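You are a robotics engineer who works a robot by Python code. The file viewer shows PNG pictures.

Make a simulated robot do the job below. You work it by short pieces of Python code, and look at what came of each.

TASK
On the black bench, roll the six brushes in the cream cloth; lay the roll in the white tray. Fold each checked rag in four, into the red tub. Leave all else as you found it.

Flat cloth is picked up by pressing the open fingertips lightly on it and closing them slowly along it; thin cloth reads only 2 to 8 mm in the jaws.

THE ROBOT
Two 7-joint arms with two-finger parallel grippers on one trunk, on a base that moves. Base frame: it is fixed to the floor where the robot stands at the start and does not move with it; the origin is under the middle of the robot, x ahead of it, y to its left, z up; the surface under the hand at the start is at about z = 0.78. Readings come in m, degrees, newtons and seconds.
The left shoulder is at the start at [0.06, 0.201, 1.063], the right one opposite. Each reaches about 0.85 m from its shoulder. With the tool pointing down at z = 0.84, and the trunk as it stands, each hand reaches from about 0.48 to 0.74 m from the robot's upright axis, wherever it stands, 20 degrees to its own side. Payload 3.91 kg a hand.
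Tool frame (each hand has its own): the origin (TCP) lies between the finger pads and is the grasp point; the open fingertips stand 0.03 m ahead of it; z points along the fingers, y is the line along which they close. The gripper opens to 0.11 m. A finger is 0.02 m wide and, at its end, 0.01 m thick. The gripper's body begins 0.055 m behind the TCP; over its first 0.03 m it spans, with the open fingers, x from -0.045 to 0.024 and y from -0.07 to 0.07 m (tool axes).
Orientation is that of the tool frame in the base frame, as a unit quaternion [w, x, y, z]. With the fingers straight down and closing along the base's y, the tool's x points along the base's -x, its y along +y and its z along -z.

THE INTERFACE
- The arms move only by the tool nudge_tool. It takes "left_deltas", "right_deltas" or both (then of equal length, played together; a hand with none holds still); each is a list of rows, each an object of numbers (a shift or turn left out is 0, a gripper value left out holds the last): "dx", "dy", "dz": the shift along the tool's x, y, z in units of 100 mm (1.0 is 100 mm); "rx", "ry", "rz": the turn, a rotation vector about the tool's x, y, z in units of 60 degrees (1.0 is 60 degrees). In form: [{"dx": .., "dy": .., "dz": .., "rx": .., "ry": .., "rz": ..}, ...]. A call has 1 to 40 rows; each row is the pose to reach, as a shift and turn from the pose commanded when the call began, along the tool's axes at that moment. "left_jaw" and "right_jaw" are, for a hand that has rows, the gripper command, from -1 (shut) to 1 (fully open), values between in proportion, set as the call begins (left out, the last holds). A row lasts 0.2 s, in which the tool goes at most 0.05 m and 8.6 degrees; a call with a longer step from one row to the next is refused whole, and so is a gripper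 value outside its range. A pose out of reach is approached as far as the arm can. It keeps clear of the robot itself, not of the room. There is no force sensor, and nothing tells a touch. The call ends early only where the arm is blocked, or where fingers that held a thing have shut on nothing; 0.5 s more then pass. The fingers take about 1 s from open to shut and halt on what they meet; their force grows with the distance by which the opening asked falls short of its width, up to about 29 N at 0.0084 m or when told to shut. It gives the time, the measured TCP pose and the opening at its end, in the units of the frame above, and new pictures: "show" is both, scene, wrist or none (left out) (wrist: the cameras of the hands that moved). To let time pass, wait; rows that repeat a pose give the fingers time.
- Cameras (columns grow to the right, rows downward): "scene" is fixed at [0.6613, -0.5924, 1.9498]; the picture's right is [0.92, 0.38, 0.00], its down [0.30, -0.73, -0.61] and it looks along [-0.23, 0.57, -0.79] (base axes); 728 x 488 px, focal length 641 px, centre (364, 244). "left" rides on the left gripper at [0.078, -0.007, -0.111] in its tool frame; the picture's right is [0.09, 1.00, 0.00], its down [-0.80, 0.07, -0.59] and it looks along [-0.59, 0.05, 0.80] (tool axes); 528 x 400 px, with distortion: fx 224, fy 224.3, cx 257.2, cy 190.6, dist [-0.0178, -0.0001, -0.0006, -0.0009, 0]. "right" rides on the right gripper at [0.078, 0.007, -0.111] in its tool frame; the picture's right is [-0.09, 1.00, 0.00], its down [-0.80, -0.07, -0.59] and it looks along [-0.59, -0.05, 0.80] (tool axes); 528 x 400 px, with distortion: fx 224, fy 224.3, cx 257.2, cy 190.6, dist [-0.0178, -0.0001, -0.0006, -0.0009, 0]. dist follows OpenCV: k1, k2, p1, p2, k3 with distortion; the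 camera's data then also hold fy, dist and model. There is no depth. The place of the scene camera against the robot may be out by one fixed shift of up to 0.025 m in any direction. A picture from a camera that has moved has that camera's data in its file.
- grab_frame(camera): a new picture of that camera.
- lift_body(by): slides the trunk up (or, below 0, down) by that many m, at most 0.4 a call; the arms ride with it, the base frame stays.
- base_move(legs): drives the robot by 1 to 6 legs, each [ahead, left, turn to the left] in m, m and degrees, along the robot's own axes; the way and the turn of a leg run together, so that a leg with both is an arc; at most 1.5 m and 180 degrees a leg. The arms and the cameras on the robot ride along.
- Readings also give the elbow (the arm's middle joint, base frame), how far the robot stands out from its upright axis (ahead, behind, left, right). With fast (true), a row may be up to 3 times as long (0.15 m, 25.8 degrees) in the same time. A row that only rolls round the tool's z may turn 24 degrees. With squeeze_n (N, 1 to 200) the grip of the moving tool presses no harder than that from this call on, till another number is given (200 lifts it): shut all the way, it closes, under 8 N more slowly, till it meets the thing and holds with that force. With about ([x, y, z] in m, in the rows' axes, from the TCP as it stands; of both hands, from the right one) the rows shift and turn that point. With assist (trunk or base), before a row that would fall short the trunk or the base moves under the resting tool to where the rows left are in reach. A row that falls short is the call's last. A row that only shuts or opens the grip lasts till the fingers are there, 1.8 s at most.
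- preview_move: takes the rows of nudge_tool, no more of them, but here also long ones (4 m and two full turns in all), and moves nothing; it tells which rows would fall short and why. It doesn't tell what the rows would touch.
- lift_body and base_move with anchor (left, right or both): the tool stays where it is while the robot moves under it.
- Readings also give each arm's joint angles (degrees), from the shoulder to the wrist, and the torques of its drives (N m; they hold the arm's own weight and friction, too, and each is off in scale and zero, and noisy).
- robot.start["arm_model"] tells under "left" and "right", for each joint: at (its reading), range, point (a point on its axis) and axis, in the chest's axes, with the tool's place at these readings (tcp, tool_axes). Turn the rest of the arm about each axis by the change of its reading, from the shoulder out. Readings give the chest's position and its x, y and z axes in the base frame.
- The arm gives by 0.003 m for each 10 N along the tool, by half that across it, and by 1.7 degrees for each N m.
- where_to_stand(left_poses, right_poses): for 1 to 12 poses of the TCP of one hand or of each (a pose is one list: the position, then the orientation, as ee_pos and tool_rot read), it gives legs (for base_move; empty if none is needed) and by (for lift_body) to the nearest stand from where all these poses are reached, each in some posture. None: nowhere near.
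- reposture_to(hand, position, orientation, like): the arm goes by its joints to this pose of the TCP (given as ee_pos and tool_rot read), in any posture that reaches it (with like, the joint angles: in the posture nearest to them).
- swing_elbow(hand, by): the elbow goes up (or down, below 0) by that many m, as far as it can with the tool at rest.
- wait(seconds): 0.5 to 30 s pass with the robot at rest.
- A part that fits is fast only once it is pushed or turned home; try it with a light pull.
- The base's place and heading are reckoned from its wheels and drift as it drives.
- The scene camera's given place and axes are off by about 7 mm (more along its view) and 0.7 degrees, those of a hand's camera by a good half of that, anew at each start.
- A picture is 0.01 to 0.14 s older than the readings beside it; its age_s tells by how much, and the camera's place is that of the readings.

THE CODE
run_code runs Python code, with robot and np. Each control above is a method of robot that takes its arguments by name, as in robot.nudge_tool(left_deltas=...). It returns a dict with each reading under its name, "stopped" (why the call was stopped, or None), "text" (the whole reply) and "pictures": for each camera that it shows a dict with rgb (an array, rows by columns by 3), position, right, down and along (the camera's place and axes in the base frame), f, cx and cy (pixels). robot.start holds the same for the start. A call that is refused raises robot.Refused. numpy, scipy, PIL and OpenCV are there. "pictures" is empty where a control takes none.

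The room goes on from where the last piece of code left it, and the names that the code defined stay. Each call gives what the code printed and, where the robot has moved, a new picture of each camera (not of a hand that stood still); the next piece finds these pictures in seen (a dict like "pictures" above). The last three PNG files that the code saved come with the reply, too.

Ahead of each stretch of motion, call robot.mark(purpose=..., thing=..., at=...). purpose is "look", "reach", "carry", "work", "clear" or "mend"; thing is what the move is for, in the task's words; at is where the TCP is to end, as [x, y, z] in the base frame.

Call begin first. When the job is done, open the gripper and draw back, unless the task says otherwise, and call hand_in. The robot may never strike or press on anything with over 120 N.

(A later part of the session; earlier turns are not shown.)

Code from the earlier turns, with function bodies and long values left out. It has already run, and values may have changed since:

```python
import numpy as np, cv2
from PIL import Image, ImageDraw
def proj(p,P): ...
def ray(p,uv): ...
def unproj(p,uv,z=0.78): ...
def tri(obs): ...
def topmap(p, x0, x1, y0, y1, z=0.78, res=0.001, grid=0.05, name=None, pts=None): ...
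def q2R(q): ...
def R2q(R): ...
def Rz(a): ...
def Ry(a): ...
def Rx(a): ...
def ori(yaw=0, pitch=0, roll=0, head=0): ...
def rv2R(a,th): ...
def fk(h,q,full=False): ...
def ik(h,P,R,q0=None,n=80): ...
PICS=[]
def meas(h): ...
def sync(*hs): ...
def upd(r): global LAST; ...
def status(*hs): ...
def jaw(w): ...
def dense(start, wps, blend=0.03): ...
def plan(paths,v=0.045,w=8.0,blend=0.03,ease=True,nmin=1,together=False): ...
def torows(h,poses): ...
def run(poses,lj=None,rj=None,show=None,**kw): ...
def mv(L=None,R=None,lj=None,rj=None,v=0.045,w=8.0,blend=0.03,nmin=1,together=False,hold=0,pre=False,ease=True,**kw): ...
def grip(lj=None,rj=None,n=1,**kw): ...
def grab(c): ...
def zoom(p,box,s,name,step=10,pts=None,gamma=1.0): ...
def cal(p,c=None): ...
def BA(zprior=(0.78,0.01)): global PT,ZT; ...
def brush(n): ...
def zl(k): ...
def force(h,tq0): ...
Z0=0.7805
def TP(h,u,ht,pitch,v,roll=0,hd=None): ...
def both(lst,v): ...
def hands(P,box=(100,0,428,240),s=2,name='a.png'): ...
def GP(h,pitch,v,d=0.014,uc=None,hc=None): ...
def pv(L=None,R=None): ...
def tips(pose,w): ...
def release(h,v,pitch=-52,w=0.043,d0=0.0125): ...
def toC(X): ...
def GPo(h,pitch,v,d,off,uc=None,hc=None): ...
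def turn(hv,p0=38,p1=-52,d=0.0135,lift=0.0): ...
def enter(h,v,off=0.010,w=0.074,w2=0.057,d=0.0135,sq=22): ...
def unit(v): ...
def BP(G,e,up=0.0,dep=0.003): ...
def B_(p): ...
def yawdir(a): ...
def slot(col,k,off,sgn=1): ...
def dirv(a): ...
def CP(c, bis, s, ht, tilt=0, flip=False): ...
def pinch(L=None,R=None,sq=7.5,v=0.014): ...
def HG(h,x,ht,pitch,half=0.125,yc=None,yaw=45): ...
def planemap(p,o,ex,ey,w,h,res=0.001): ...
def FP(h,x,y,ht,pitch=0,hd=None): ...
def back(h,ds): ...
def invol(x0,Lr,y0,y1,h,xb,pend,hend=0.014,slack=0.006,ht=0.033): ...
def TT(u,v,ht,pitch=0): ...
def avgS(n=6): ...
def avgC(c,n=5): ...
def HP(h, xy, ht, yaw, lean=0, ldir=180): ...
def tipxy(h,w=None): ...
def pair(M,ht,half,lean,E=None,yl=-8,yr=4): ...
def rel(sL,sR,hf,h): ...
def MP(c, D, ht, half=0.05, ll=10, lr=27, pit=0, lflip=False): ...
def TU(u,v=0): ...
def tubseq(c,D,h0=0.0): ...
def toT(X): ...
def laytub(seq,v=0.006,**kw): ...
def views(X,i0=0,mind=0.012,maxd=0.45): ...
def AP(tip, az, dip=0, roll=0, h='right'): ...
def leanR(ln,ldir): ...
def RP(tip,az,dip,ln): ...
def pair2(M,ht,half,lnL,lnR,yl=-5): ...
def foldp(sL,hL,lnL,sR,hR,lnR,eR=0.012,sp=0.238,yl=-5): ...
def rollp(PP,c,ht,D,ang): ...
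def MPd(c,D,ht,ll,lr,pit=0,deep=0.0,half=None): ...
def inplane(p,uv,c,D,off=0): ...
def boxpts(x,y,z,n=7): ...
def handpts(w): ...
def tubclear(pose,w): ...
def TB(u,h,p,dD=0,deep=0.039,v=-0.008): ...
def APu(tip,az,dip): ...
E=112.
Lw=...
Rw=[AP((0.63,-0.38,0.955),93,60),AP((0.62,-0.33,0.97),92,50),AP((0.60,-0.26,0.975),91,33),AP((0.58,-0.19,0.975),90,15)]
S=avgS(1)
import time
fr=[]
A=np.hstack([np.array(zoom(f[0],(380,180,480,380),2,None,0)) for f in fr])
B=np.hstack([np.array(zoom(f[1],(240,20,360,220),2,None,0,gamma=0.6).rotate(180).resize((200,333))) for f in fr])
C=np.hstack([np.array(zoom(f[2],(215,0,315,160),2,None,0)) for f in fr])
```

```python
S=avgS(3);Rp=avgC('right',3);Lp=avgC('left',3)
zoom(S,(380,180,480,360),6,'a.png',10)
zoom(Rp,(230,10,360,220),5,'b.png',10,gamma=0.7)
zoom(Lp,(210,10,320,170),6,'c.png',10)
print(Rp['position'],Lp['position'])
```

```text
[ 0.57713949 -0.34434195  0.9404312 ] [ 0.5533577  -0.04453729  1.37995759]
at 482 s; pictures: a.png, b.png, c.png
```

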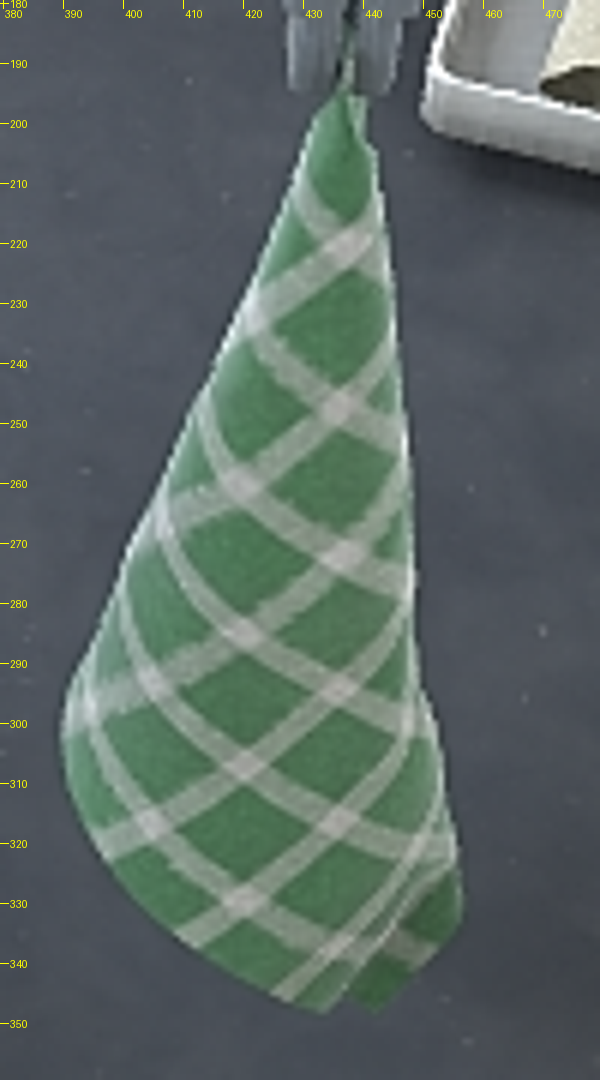

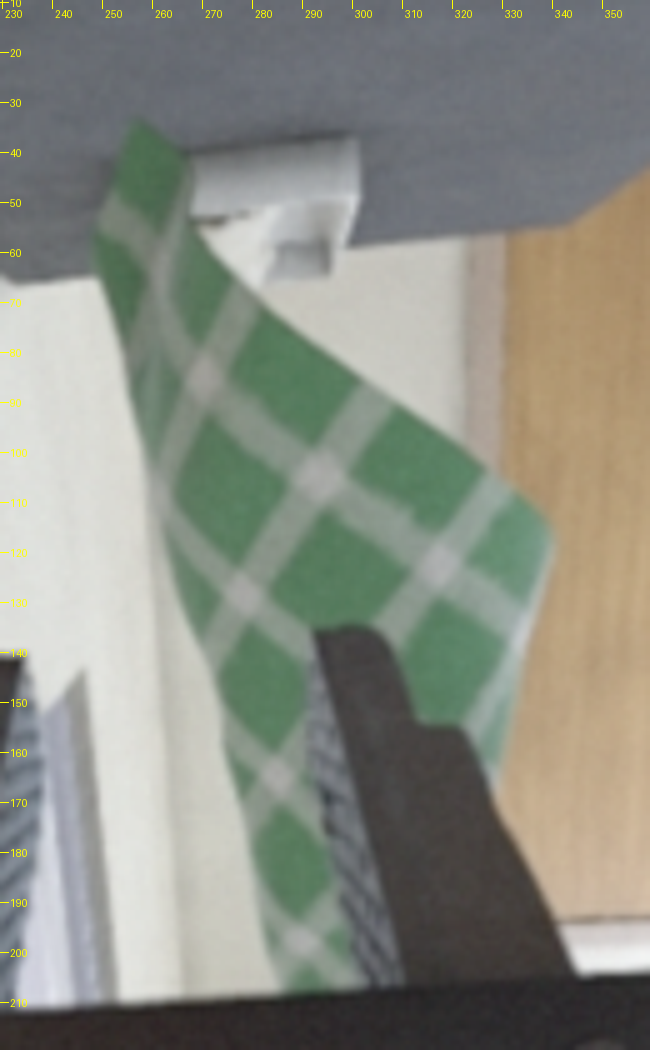

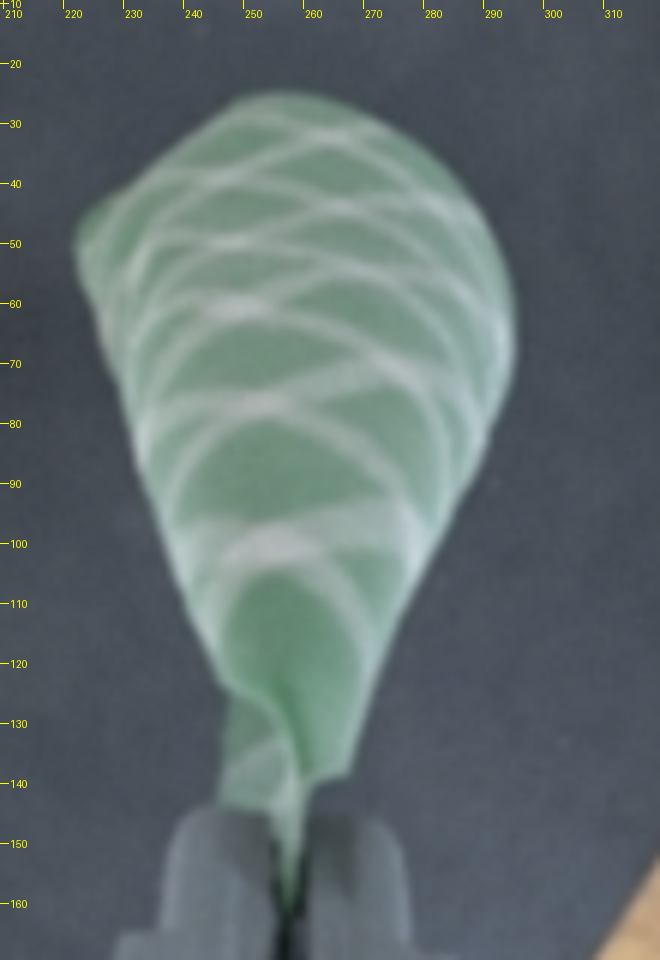

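```python
print('C',tri([(S,(442,348)),(Rp,(257,33))]))
for n,a,b_ in [('66',(436,337),(261,64)),('65',(420,329),(270.5,85.5)),('64',(404,316),(293.5,105)),('63',(393.5,297),(317.5,123)),('54',(420,307),(278.5,129)),('43',(420,285),(285,165)),('32',(420,260),(290,197))]:
    print(n,tri([(S,a),(Rp,b_)]))
for n,a,b_ in [('11',(437,220),(255,101)),('22',(436,248),(251,77)),('33',(437,272),(249,61)),('44',(436,294),(248,50)),('55',(436,317),(248,39))]:
    print(n,tri([(S,a),(Lp,b_)]))
print(meas('left')[0]+meas('left')[1][:,2]*0.03)
```

```text
C (array([ 0.58241472, -0.01332448,  0.86630913]), [array([-0.2, -0.1]), array([-0.4, -0. ])])
66 (array([ 0.57418817, -0.01635741,  0.90187749]), [array([2.9, 1.3]), array([4.4, 0.1])])
65 (array([ 0.55470416, -0.02821624,  0.92976254]), [array([7.9, 3.2]), array([11.8,  0.4])])
64 (array([ 0.5244786 , -0.02753828,  0.95566962]), [array([9. , 2.7]), array([12.6,  0.2])])
63 (array([ 0.49376617, -0.01299304,  0.98250169]), [array([6.9, 1.3]), array([8.9, 0. ])])
54 (array([ 0.54709571, -0.01877065,  0.9860736 ]), [array([8.2, 2.9]), array([10.6,  0.3])])
43 (array([ 0.54009489, -0.01181363,  1.04152044]), [array([8.4, 2.6]), array([9.6, 0.4])])
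32 (array([ 0.53332764, -0.00434919,  1.09965196]), [array([8.9, 2.5]), array([9. , 0.6])])
11 (array([ 0.53567449, -0.00233133,  1.20498929]), [array([-0.1, -0. ]), array([-0.2, -0.1])])
22 (array([ 0.54201812, -0.00582408,  1.14410865]), [array([0.4, 0.1]), array([0.6, 0.2])])
33 (array([ 0.54964977, -0.01062736,  1.09055661]), [array([-0.2, -0. ]), array([-0.3, -0.1])])
44 (array([ 0.55520507, -0.01515099,  1.03589523]), [array([0., 0.]), array([0., 0.])])
55 (array([ 0.56244584, -0.02280859,  0.97889388]), [array([-0.5, -0.1]), array([-0.6, -0.2])])
[0.52248327 0.02101613 1.24060012]
at 482 s; pictures: none, as the robot has not moved
```

```python
g=HP('left',(0.52,0.02),0.46,12)
robot.mark(purpose='work',thing='green checked rag',at=[float(v) for v in g[0]])
r=mv(L=[g],w=8)
status('left')
fr=[]
for i in range(8):
    s_=cal(grab('scene'));r_=cal(grab('right'));l_=cal(grab('left'))
    fr.append((s_,r_,l_));time.sleep(0.1)
def strip(fr,name='a.png'):
    A=np.hstack([np.array(zoom(f[0],(380,180,480,380),2,None,0)) for f in fr])
    B=np.hstack([np.array(zoom(f[1],(240,20,360,220),2,None,0,gamma=0.6).rotate(180).resize((200,333))) for f in fr])
    C=np.hstack([np.array(zoom(f[2],(210,0,310,160),2,None,0)) for f in fr])
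    Image.fromarray(np.vstack([A,B,C])).save(name)
strip(fr)
```

```text
left pos [0.5224 0.0208 1.2703] err mm [ 0.9 -1.   0.1] rot err 0.2 w 0.002 q [-27.0, 32.4, 10.7, 46.9, -23.4, 112.0, 42.4] tq [-3.53, -10.76, 2.23, -7.89, 0.05, 0.02, 0.07]
t 485.1 stopped None chest [0.0488, -0.0529, 1.0634]
at 486 s; pictures: scene, left, a.png
```

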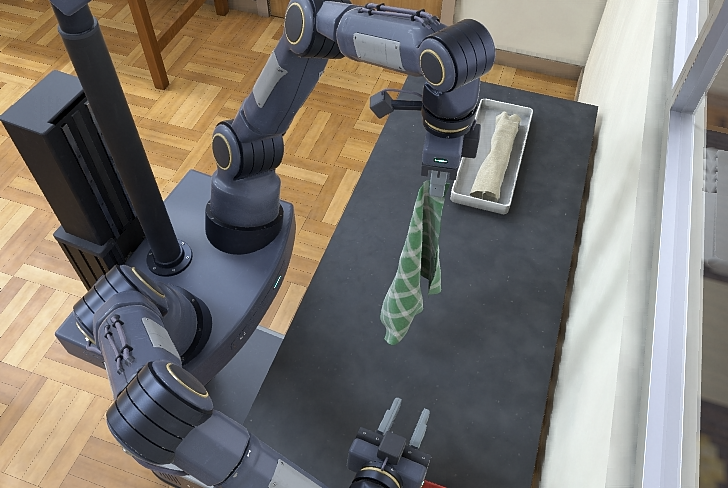

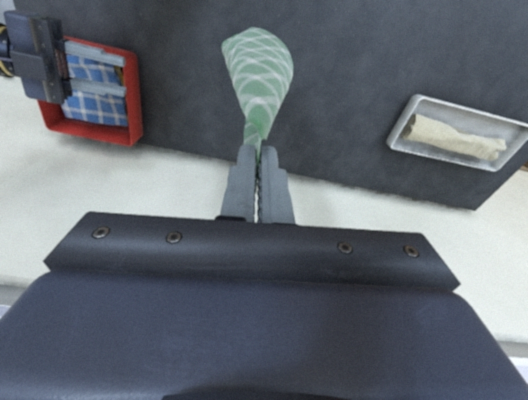

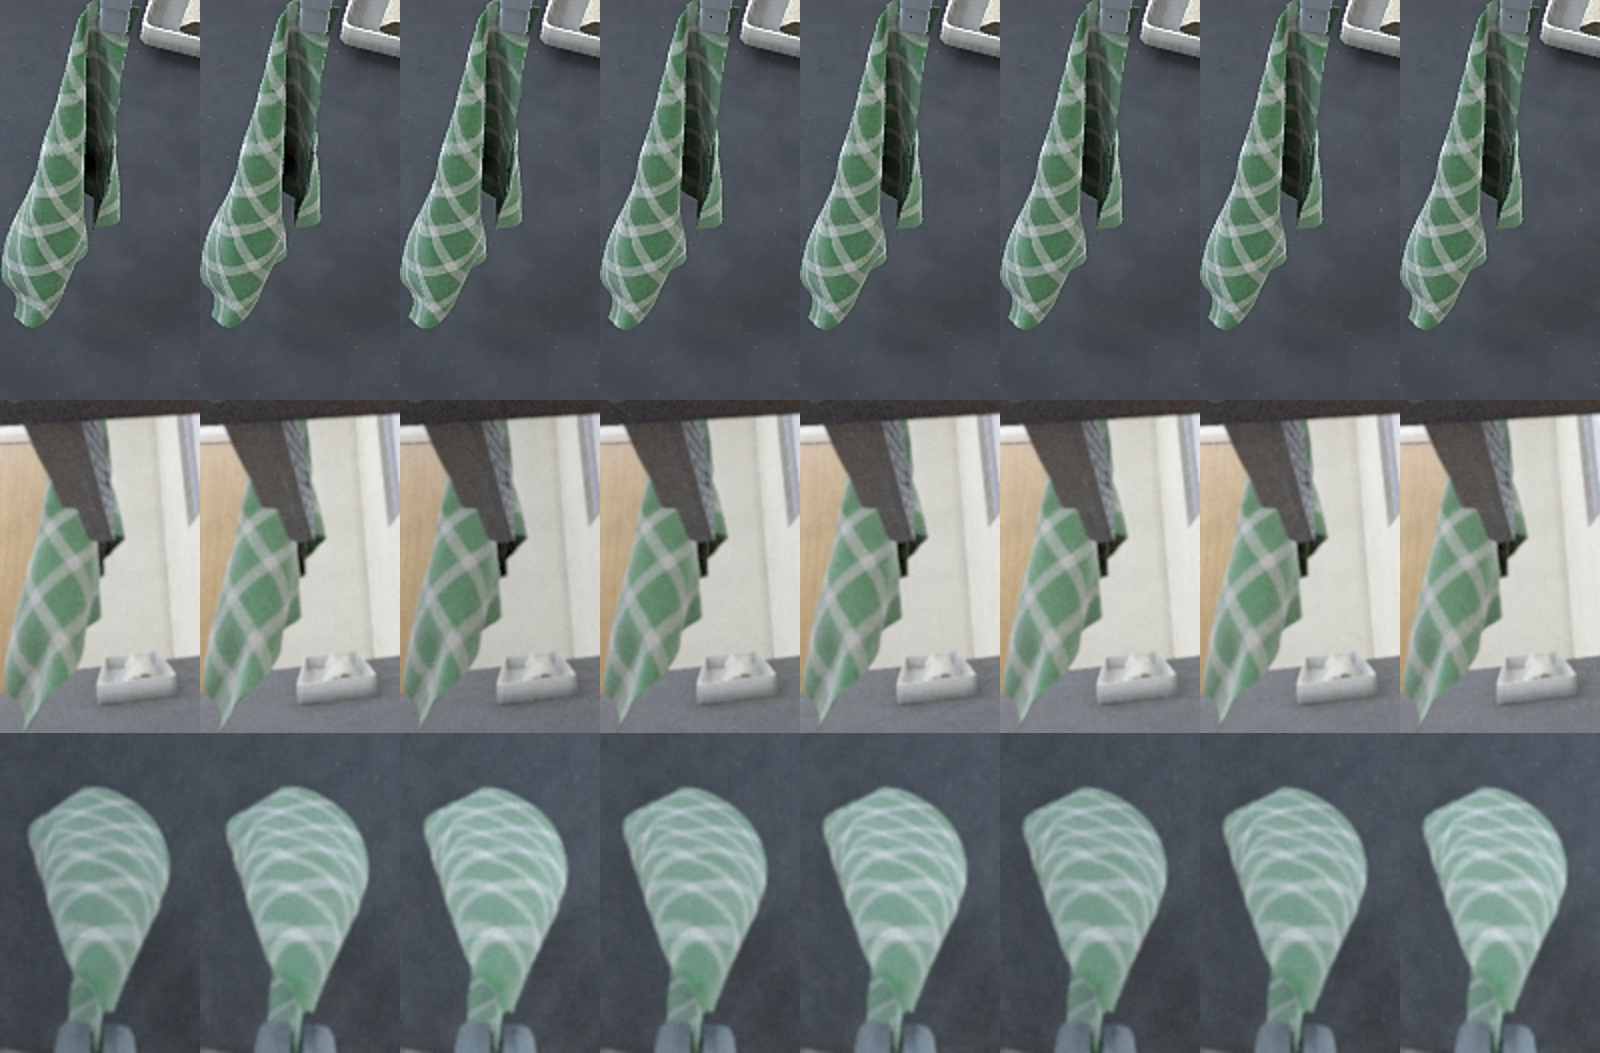

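```python
S=avgS(4);Rp=avgC('right',4);Lp=avgC('left',2)
zoom(S,(375,170,465,355),6,'a.png',10,gamma=0.7)
zoom(S,(405,230,455,320),12,'b.png',5,gamma=0.6)
zoom(Rp,(270,70,350,220),7,'c.png',10,gamma=0.55)
```

```text
at 486 s; pictures: a.png, b.png, c.png
```

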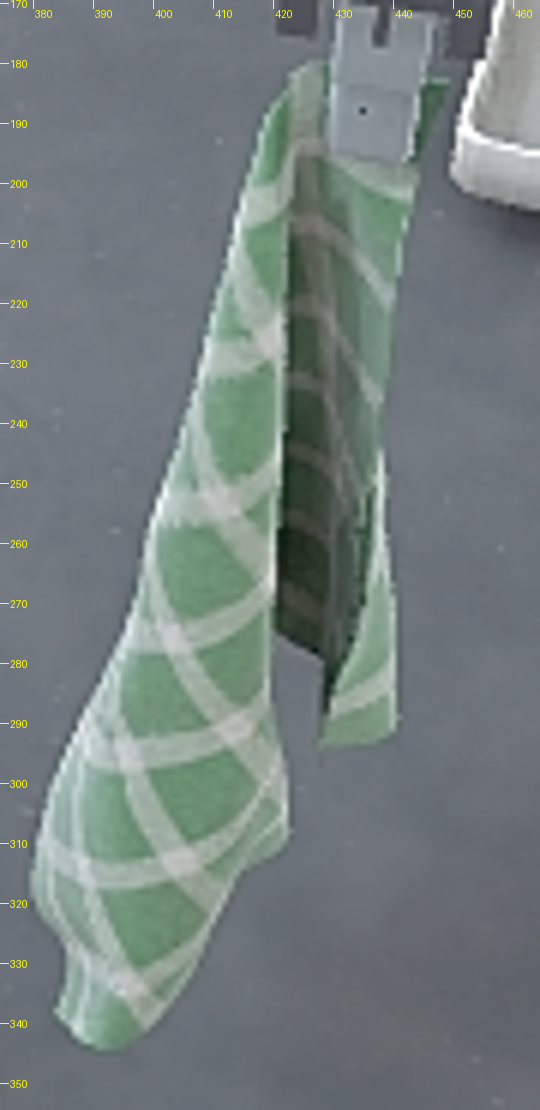

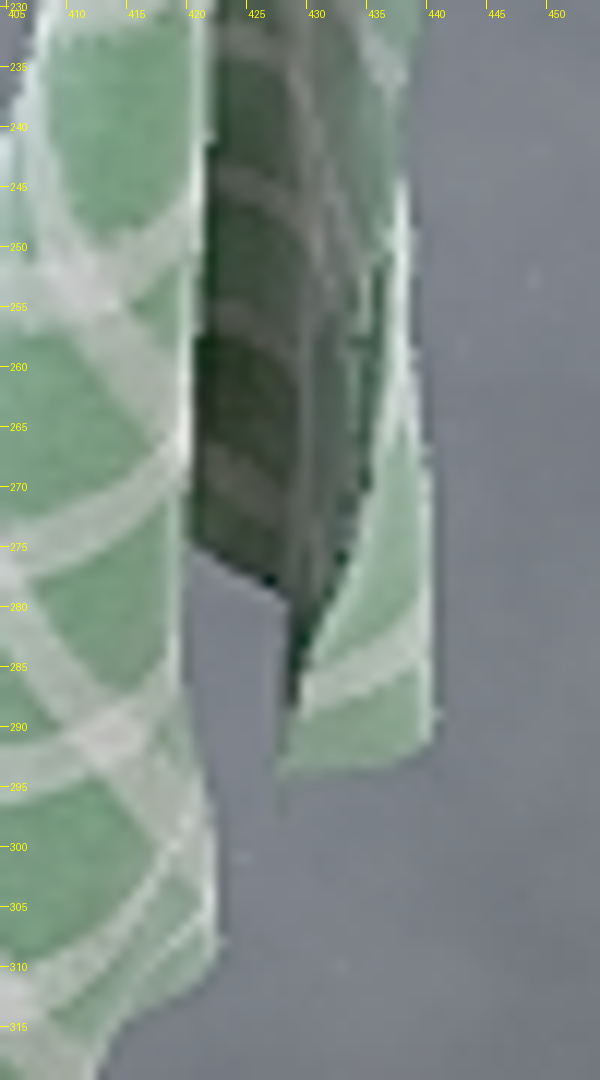

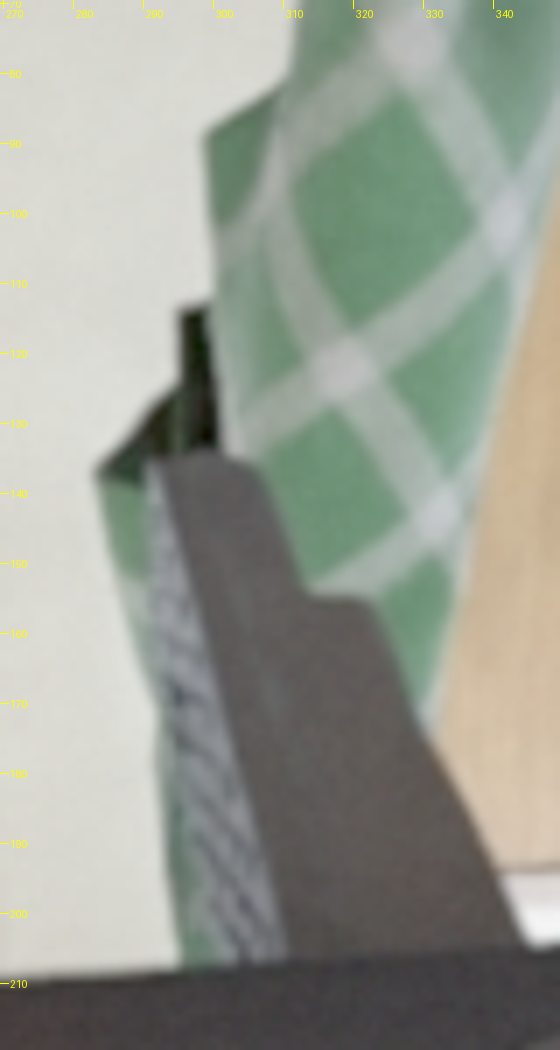

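```python
H_,e_=tri([(S,(440,291)),(Rp,(283,137))]);print('hook',H_,e_)
print('Bsil',tri([(S,(422,309)),(Rp,(299,88.5))]))
print('back',tri([(S,(429,280)),(Rp,(295,124))]))
print('back2',tri([(S,(420,275)),(Rp,(295,114))]))
for z in (0.99,1.0,1.01,1.02): 
    X=unproj(S,(427.5,294),z);print(z,X,proj(Rp,X))
for a,b_ in [((404,313),(318.5,122.5)),((413,291),(318.5,122.5)),((404,313),(328,77)),((395,294),(331.5,142)),((389,314),(341,101)),((395,332),(328,77)),((418,301),(309,95))]:
    print(a,b_,tri([(S,a),(Rp,b_)]))
```

```text
hook [0.55460182 0.01566051 1.00191667] [array([-0.4, -0.1]), array([-0.4, -0. ])]
Bsil (array([0.52874347, 0.01070956, 0.93408862]), [array([-0.3, -0.1]), array([-0.4,  0. ])])
back (array([0.52974761, 0.04048746, 0.9868251 ]), [array([1. , 0.3]), array([ 1.2, -0. ])])
back2 (array([0.51832319, 0.05447164, 0.97309442]), [array([6. , 1.7]), array([6.7, 0. ])])
0.99 [0.53566722 0.00912882 0.99      ] [294.93403144 128.80079091]
1.0 [0.53707558 0.00263587 1.        ] [294.69567634 136.19500515]
1.01 [ 0.53848395 -0.00385709  1.01      ] [294.45234231 143.68495955]
1.02 [ 0.53989231 -0.01035005  1.02      ] [294.2039316  151.27159874]
(404, 313) (318.5, 122.5) (array([ 0.50970232, -0.03607117,  0.97816011]), [array([0.1, 0. ]), array([ 0.2, -0. ])])
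(413, 291) (318.5, 122.5) (array([0.50471916, 0.00854198, 0.98336666]), [array([-2.5, -0.4]), array([-3. ,  0.1])])
(404, 313) (328, 77) (array([ 0.49585258, -0.00475722,  0.92350084]), [array([-2.5, -0.4]), array([-3.6,  0.3])])
(395, 294) (331.5, 142) (array([ 0.48774697, -0.02390881,  1.00781896]), [array([0.6, 0.1]), array([ 0.7, -0. ])])
(389, 314) (341, 101) (array([ 0.48151269, -0.03420593,  0.95413874]), [array([-0.1, -0. ]), array([-0.1,  0. ])])
(395, 332) (328, 77) (array([ 0.50092568, -0.04814258,  0.92570951]), [array([0.6, 0.1]), array([ 1. , -0.1])])
(418, 301) (309, 95) (array([0.51551566, 0.01751073, 0.94398411]), [array([-1.5, -0.3]), array([-1.9,  0.1])])
at 486 s; pictures: none, as the robot has not moved
```

```python
g=AP((0.5575,-0.062,1.045),97,10)
robot.mark(purpose='reach',thing='green checked rag',at=[float(v) for v in g[0]])
r=mv(R=[g],v=0.03)
status('right')
S=avgS(4);Rp=avgC('right',4)
zoom(S,(385,200,465,355),7,'a.png',10,gamma=0.7)
zoom(Rp,(200,20,360,220),5,'c.png',10,gamma=0.55)
```

```text
right pos [ 0.562  -0.0924  1.0497] err mm [ 0.9 -1.1 -0.5] rot err 0.1 w 0.0359 q [10.0, 46.3, 11.1, 84.4, 53.3, 74.2, -124.2] tq [-5.0, -16.13, 3.15, -4.53, 0.8, 0.71, 0.02]
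t 488.2 stopped None chest [0.0488, -0.0526, 1.063]
at 489 s; pictures: scene, right, a.png, c.png
```

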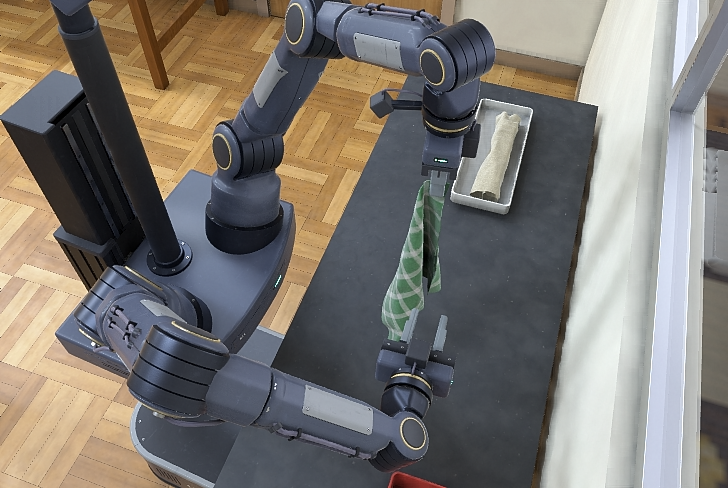

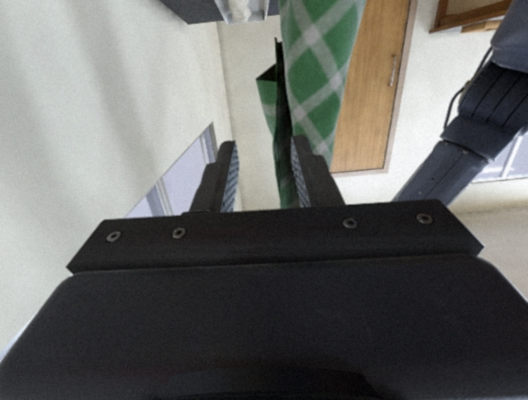

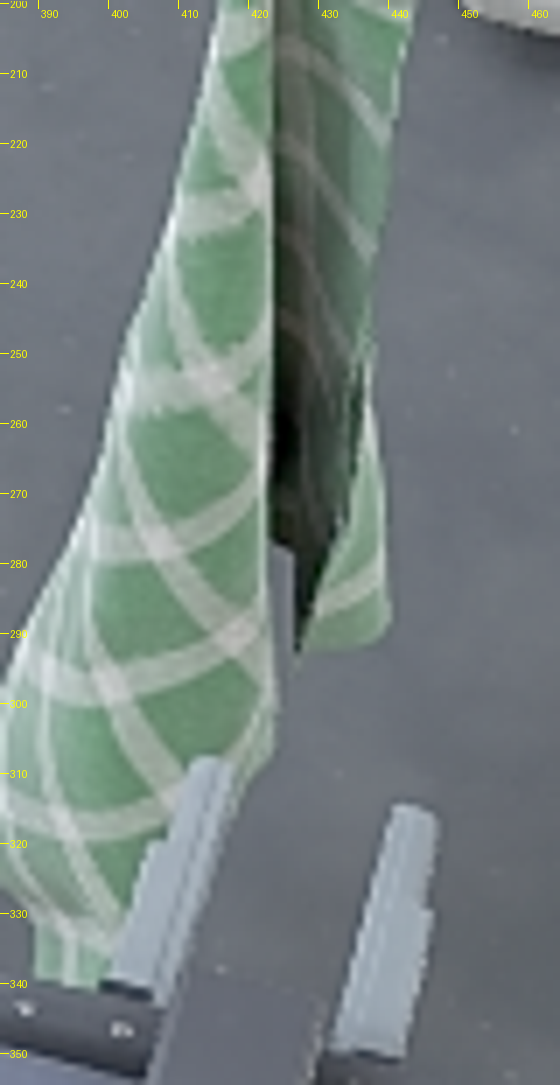

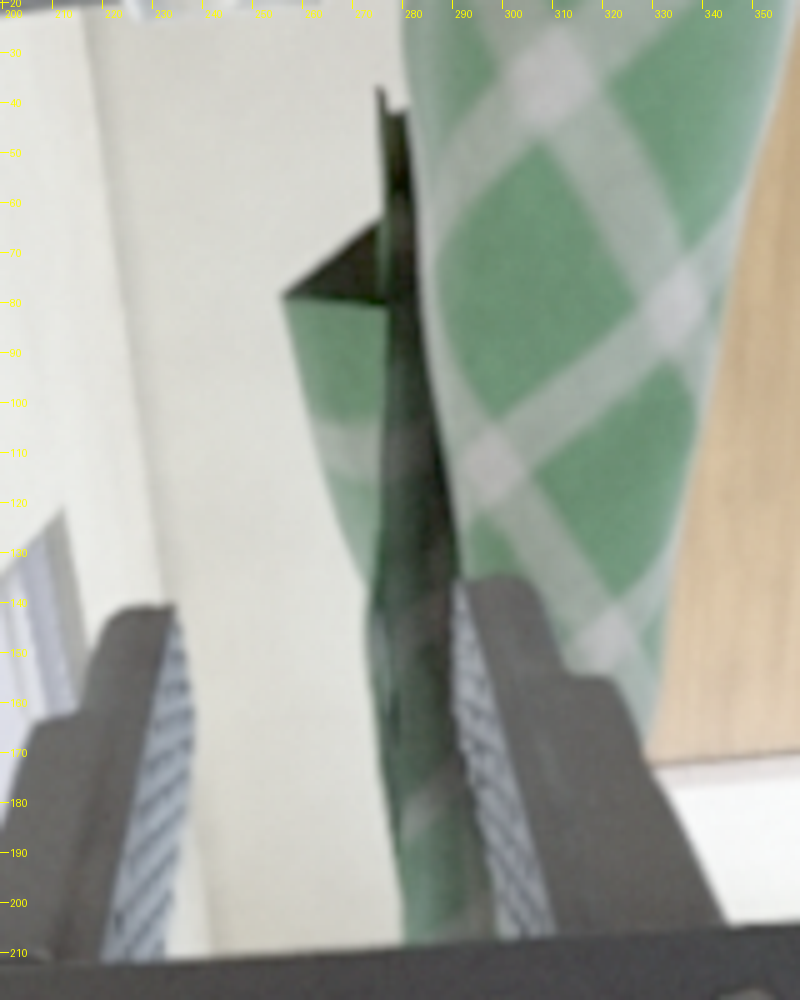

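```python
R0=[cal(p) for p in PICS if p['cam']=='right'][-6]
print(R0['position'],Rp['position'])
print('hook',tri([(S,(440,290)),(Rp,(256,79))]),tri([(R0,(283,137)),(Rp,(256,79))]))
print('bend2',tri([(S,(427.5,292.5)),(Rp,(277,81))]))
X,e_=tri([(R0,(294.5,114)),(Rp,(275.5,37))]);print('sliver',X,e_,proj(S,X))
for uv in [(426.5,296),(426,278),(426,285),(422,276),(427,305)]:
    print(uv,tri([(S,uv),(Rp,(275.5,37))]))
print('back',tri([(S,(426.5,278.5)),(Rp,(276,63))]),tri([(S,(422,276)),(Rp,(280,42))]))
fr=[]
for i in range(8):
    s_=cal(grab('scene'));r_=cal(grab('right'))
    fr.append((s_,r_));time.sleep(0.15)
A=np.hstack([np.array(zoom(f[0],(410,250,450,320),5,None,0,gamma=0.7)) for f in fr])
B=np.hstack([np.array(zoom(f[1],(245,20,295,150),4,None,0,gamma=0.55)) for f in fr])
Image.fromarray(np.vstack([A,B])).save('a.png')
```

```text
[ 0.57713948 -0.34424171  0.94053108] [ 0.57383714 -0.21311088  0.99753035]
hook (array([0.55348452, 0.01830685, 1.00085269]), [array([-0.5, -0.2]), array([-1.,  0.])]) (array([0.55399855, 0.00747904, 1.00066732]), [array([0.3, 0. ]), array([-0.6, -0.1])])
bend2 (array([0.53611144, 0.00289636, 1.00396301]), [array([-0.3, -0.1]), array([-0.6,  0. ])])
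sliver [0.53371598 0.01658513 0.96937671] [array([0.8, 0.2]), array([-1.3, -0.3])] [426.9016695  296.75214607]
(426.5, 296) (array([0.53246123, 0.01766535, 0.96957902]), [array([-0.1, -0. ]), array([-0.1,  0. ])])
(426, 278) (array([0.52153692, 0.05791545, 0.96475518]), [array([1.9, 0.4]), array([ 3.5, -0.3])])
(426, 285) (array([0.52569731, 0.04190631, 0.96666951]), [array([1.2, 0.3]), array([ 2.4, -0.2])])
(422, 276) (array([0.51719197, 0.05986703, 0.96464236]), [array([4. , 0.9]), array([ 7.2, -0.5])])
(427, 305) (array([ 0.53791784, -0.00159547,  0.97190939]), [array([-1.2, -0.2]), array([-2.6,  0.2])])
back (array([0.52593768, 0.04076165, 0.98879975]), [array([1.7, 0.3]), array([ 3. , -0.2])]) (array([0.51572548, 0.05625381, 0.96965438]), [array([2.8, 0.5]), array([ 5.1, -0.4])])
at 489 s; pictures: a.png
```

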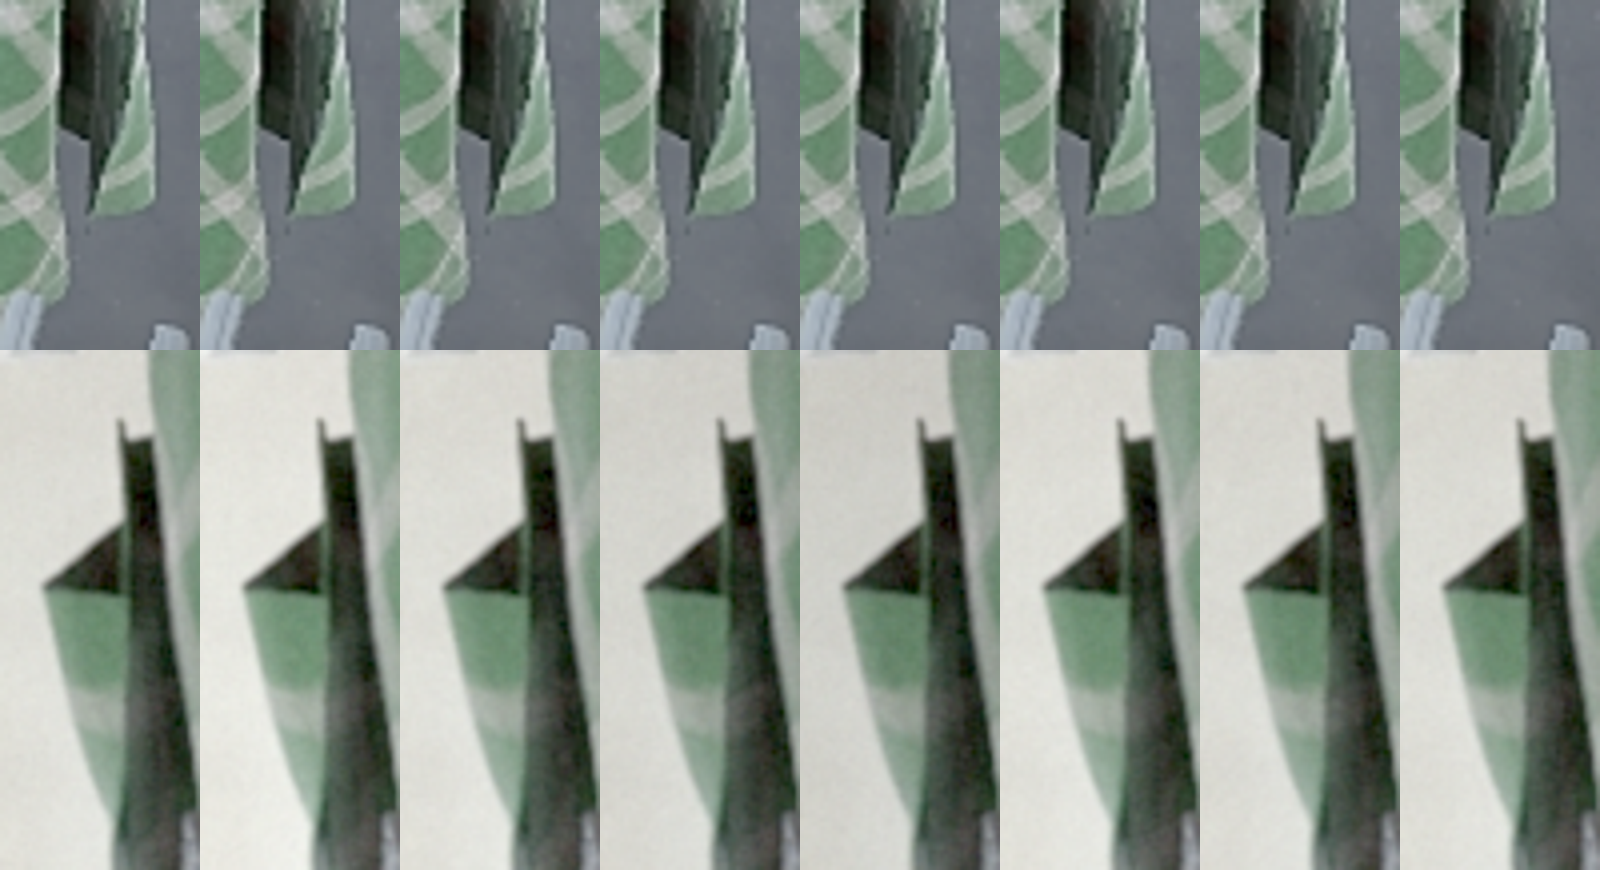

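```python
gl=HP('left',(0.52,0.02),0.46,-40,25,140)
gr=AP((0.587,-0.078,1.022),115,8)
mv(L=[gl],R=[gr],w=6,together=True,pre=True)
robot.mark(purpose='work',thing='green checked rag',at=[float(v) for v in gl[0]])
r=mv(L=[gl],R=[gr],w=6,together=True)
status()
fr=[]
for i in range(8):
    s_=cal(grab('scene'));r_=cal(grab('right'))
    fr.append((s_,r_));time.sleep(0.15)
A=np.hstack([np.array(zoom(f[0],(390,180,470,350),3,None,0,gamma=0.7)) for f in fr])
B=np.hstack([np.array(zoom(f[1],(210,20,330,210),2,None,0,gamma=0.55)) for f in fr])
Image.fromarray(np.vstack([A,B])).save('a.png')
```

```text
11 rows: every row is in reach
left pos [0.512  0.0291 1.267 ] err mm [ 0.2 -0.8 -0.4] rot err 0.2 w 0.002 q [-14.2, 13.3, 19.9, 74.3, -17.8, 79.2, -8.5] tq [-2.64, -7.35, 3.18, -9.33, -0.04, -0.32, 0.06]
right pos [ 0.6    -0.1066  1.0255] err mm [ 0.4 -1.7 -0.7] rot err 0.2 w 0.0359 q [8.0, 64.3, 11.3, 53.9, 43.3, 98.5, -117.0] tq [-6.69, -19.14, 2.92, -4.5, 0.97, 0.48, -0.02]
t 492.5 stopped None chest [0.0488, -0.0523, 1.063]
at 493 s; pictures: scene, right, left, a.png
```

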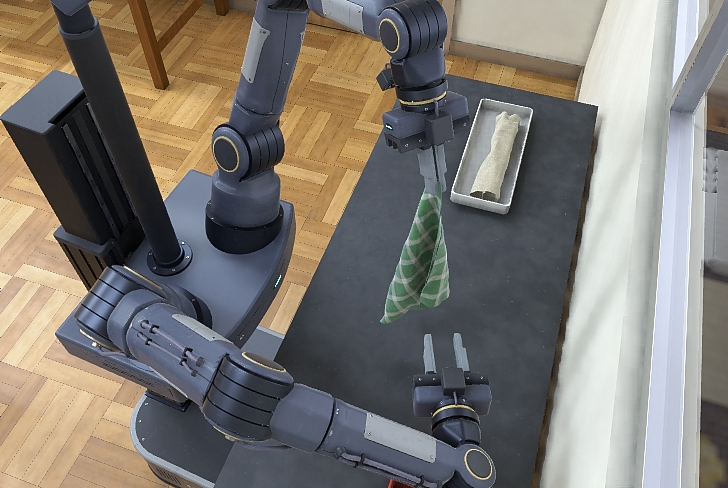

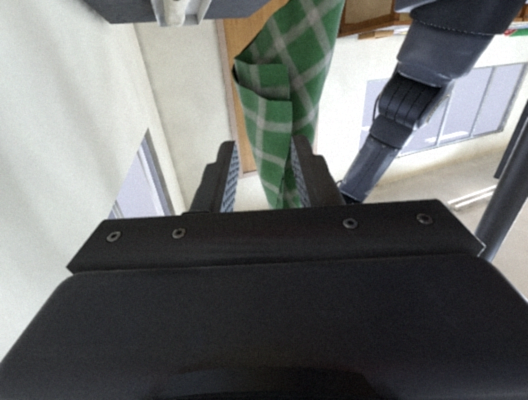

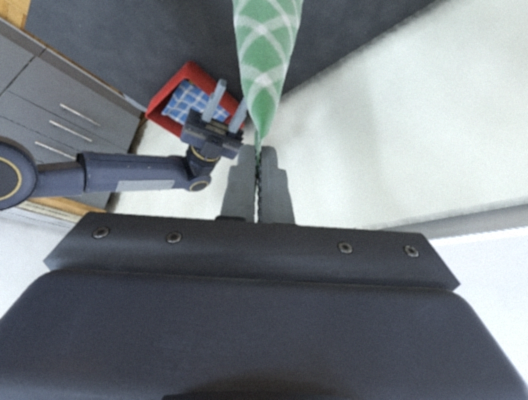

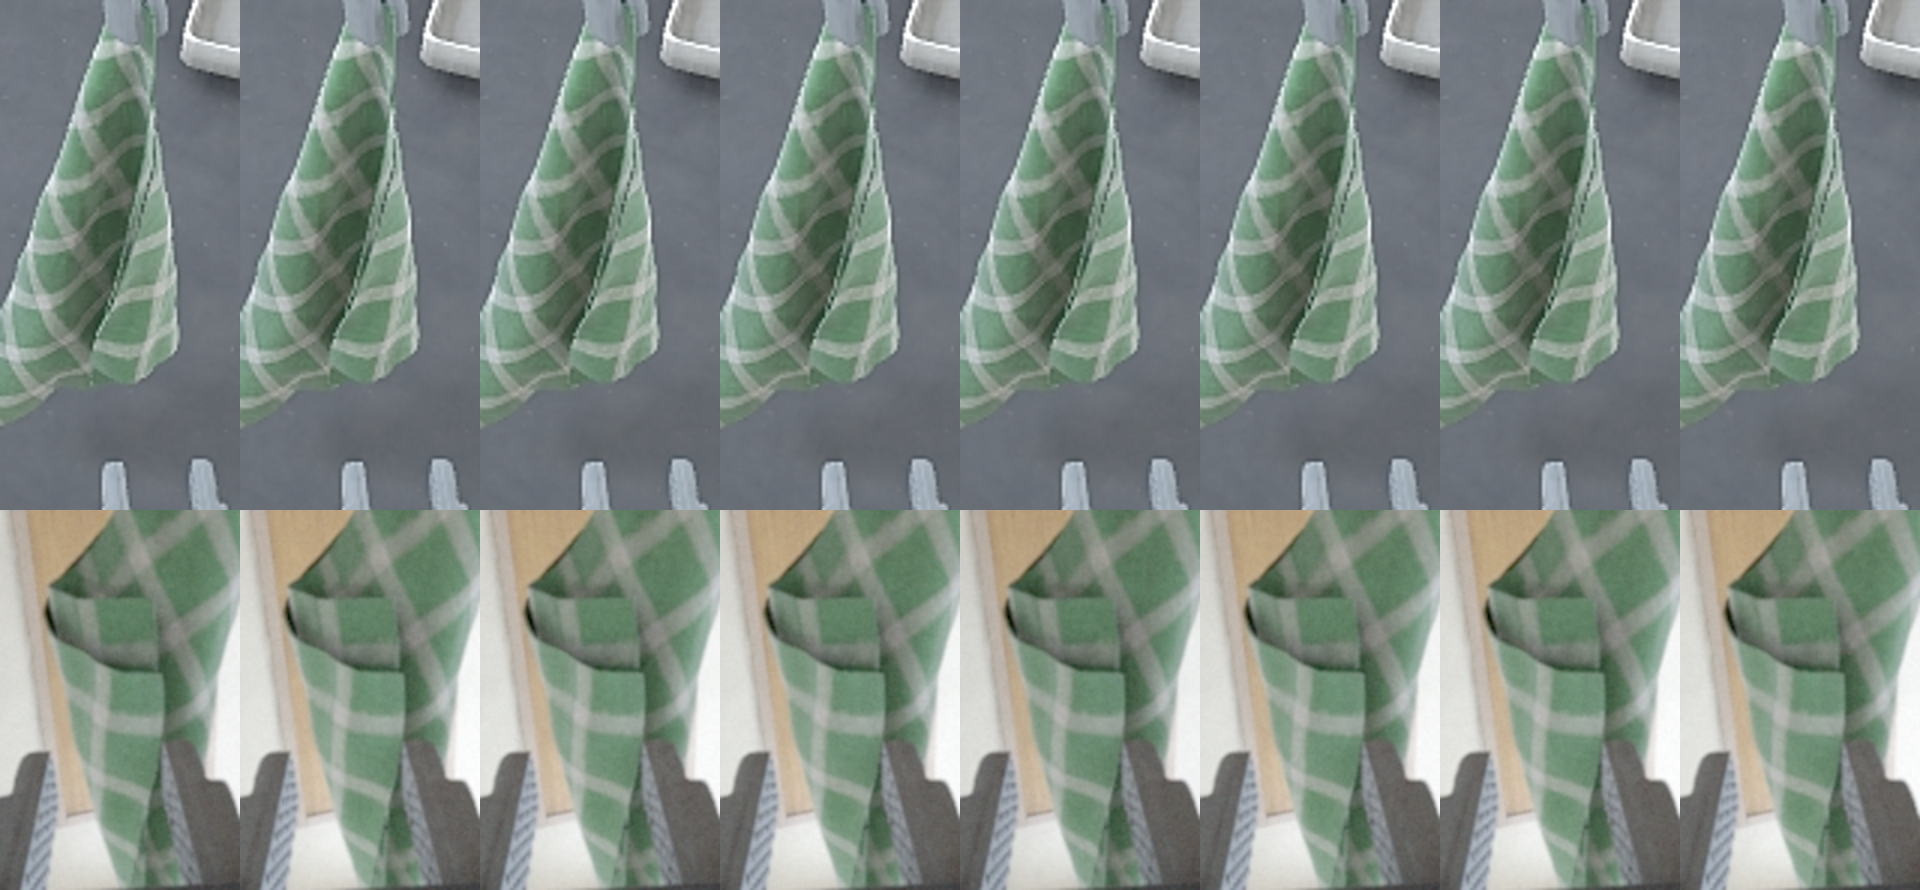

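```python
S=avgS(4);Rp=avgC('right',4)
zoom(S,(378,230,462,330),11,'a.png',5,gamma=0.8)
zoom(Rp,(220,0,350,170),7,'c.png',10,gamma=0.7)
```

```text
at 493 s; pictures: a.png, c.png
```

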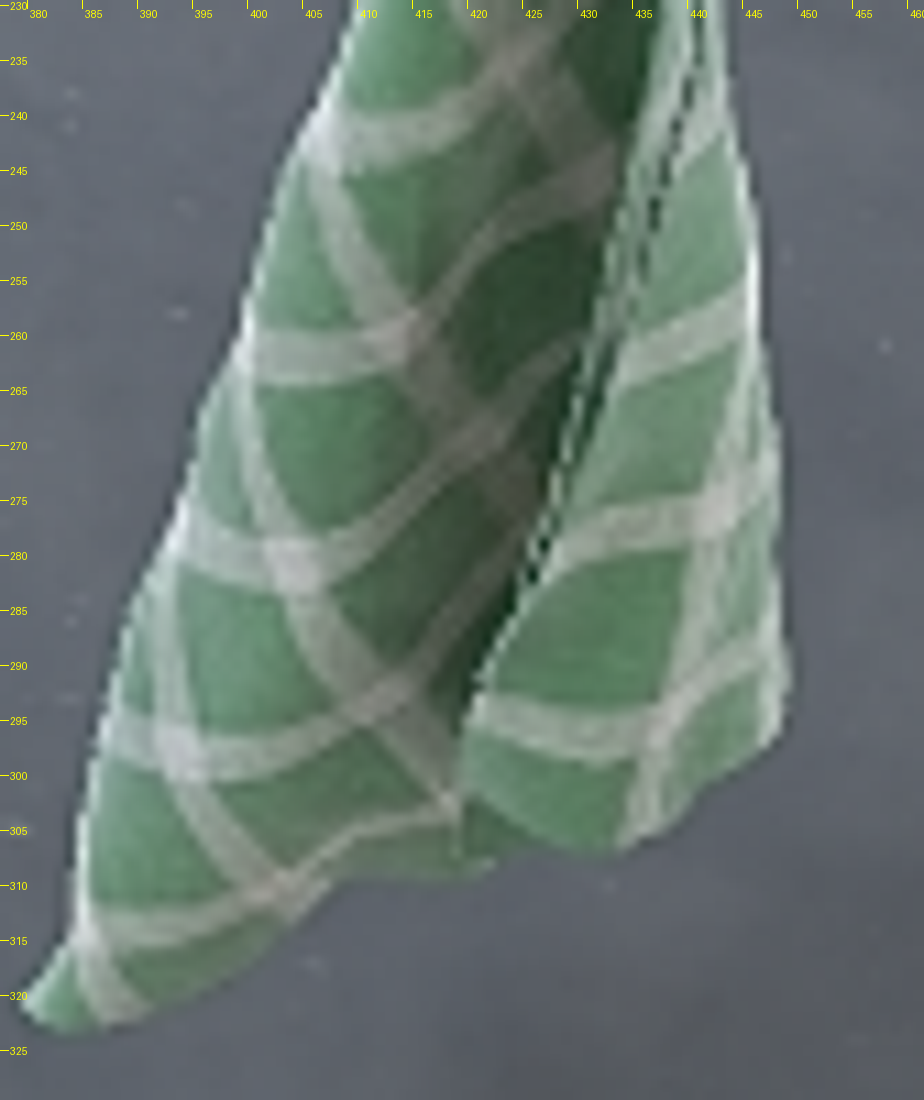

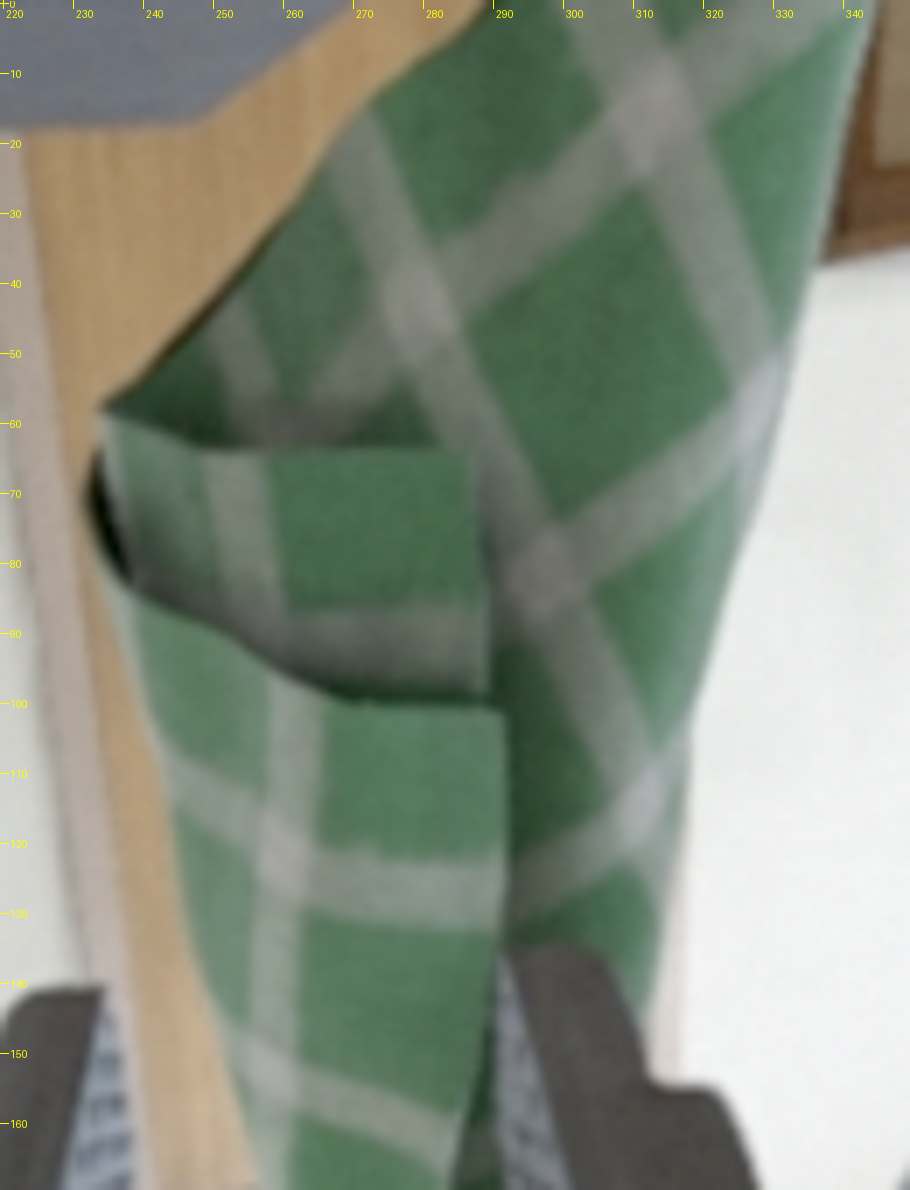

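```python
for n,a,b_ in [('D',(419.5,301),(291,101)),('Dx1',(437,296),(260,123)),('Dx2',(442,276),(259,155)),('Dlow',(435,306.5),(262,97)),('Dsil',(448,296),(232,70)),('B',(419,308),(287,63.5)),('f1',(418,302.5),(279,43)),('f2',(411,293),(297,83)),('f3',(403,310),(312,15)),('f4',(393,298),(328,56)),('f5',(404,281),(312,115)),('De1',(420.5,294),(291,127)),('De2',(427,279),(285,162))]:
    print(n,tri([(S,a),(Rp,b_)]))
for z in (0.965,0.97,0.975):
    print(z,[np.round(unproj(Rp,uv,z),3) for uv in [(287,63.5),(254,63.5),(246,63),(234,58)]])
print(Rp['position'])
```

```text
D (array([ 0.52921419, -0.01781311,  1.00218556]), [array([-0.2,  0. ]), array([-0.3,  0.1])])
Dx1 (array([ 0.55707491, -0.00714083,  1.01966414]), [array([ 0.7, -0. ]), array([ 1.2, -0.3])])
Dx2 (array([0.55604425, 0.00780575, 1.0583783 ]), [array([ 0.3, -0. ]), array([ 0.4, -0.1])])
Dlow (array([ 0.55679262, -0.01336663,  0.99526243]), [array([ 0., -0.]), array([ 0.1, -0. ])])
Dsil (array([0.56796951, 0.03142686, 0.97132301]), [array([-0.1, -0. ]), array([-0.1,  0. ])])
B (array([ 0.52876163, -0.01169053,  0.97035283]), [array([-0.1,  0. ]), array([-0.1,  0. ])])
f1 (array([0.52196148, 0.01080396, 0.95208172]), [array([ 0.9, -0.2]), array([ 1.7, -0.5])])
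f2 (array([0.5088828 , 0.00118295, 0.98880074]), [array([ 0.5, -0.1]), array([ 0.9, -0.3])])
f3 (array([ 0.49784401, -0.00486195,  0.933827  ]), [array([-0.2,  0.1]), array([-0.5,  0.2])])
f4 (array([ 0.4789374 , -0.00781637,  0.96734053]), [array([ 0.2, -0.1]), array([ 0.4, -0.2])])
f5 (array([ 0.49405911, -0.00312247,  1.02283989]), [array([-0.3,  0.1]), array([-0.4,  0.1])])
De1 (array([ 0.5300332 , -0.01910053,  1.02648935]), [array([ 0., -0.]), array([ 0.1, -0. ])])
De2 (array([ 0.53534817, -0.01272455,  1.06528233]), [array([-0.3,  0. ]), array([-0.5,  0.1])])
0.965 [array([ 0.921, -0.685,  0.965]), array([0.324, 0.549, 0.965]), array([0.498, 0.171, 0.965]), array([ 0.608, -0.097,  0.965])]
0.97 [array([ 0.553, -0.054,  0.97 ]), array([ 0.759, -0.478,  0.97 ]), array([ 0.699, -0.348,  0.97 ]), array([ 0.661, -0.256,  0.97 ])]
0.975 [array([0.185, 0.577, 0.975]), array([ 1.193, -1.506,  0.975]), array([ 0.9  , -0.868,  0.975]), array([ 0.715, -0.415,  0.975])]
[ 0.64751148 -0.21546336  0.96871994]
at 493 s; pictures: none, as the robot has not moved
```

```python
Lw=[HP('left',(0.52,0.02),0.46,y_,25,y_+180) for y_ in (-20,0,20,40)]
Rw=[AP((0.588,-0.078+0.007*k,1.022-0.009*k),115,8-1.5*k) for k in (1,2,3,4)]
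mv(L=Lw,R=Rw,w=7,together=True,pre=True)
```

```text
13 rows: every row is in reach
at 493 s; pictures: scene
```

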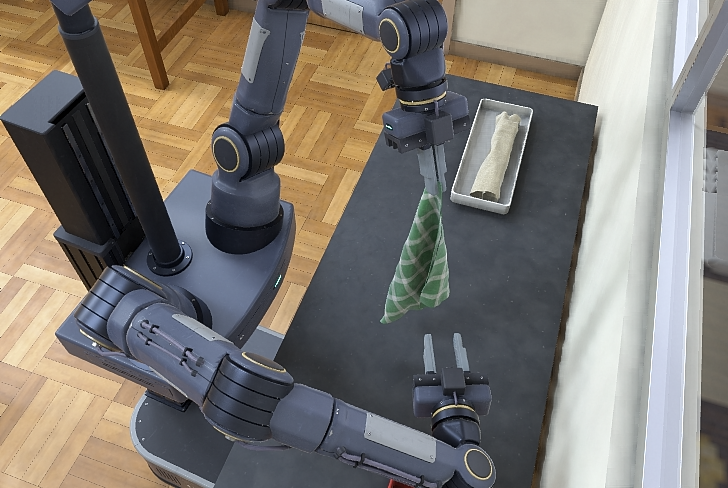

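```python
robot.mark(purpose='reach',thing='green checked rag',at=[float(v) for v in Rw[-1][0]])
r=mv(L=Lw,R=Rw,w=7,together=True)
status()
fr=[]
for i in range(8):
    s_=cal(grab('scene'));r_=cal(grab('right'))
    fr.append((s_,r_));time.sleep(0.15)
A=np.hstack([np.array(zoom(f[0],(390,190,470,360),3,None,0,gamma=0.7)) for f in fr])
B=np.hstack([np.array(zoom(f[1],(210,20,330,210),2,None,0,gamma=0.55)) for f in fr])
Image.fromarray(np.vstack([A,B])).save('a.png')
```

```text
left pos [0.5125 0.0118 1.2671] err mm [ 0.7 -1.9 -0.3] rot err 0.2 w 0.002 q [-37.9, 25.8, 8.0, 64.7, -43.1, 99.9, 78.6] tq [-3.19, -8.6, 1.83, -8.76, -0.6, -0.1, 0.06]
right pos [ 0.6016 -0.0789  0.9863] err mm [ 0.9 -1.7 -0.7] rot err 0.3 w 0.0359 q [8.3, 72.2, 13.4, 51.3, 45.4, 97.8, -119.3] tq [-6.71, -19.98, 3.12, -3.98, 0.95, 0.54, -0.02]
t 495.7 stopped None chest [0.049, -0.0526, 1.063]
at 498 s; pictures: scene, right, left, a.png
```

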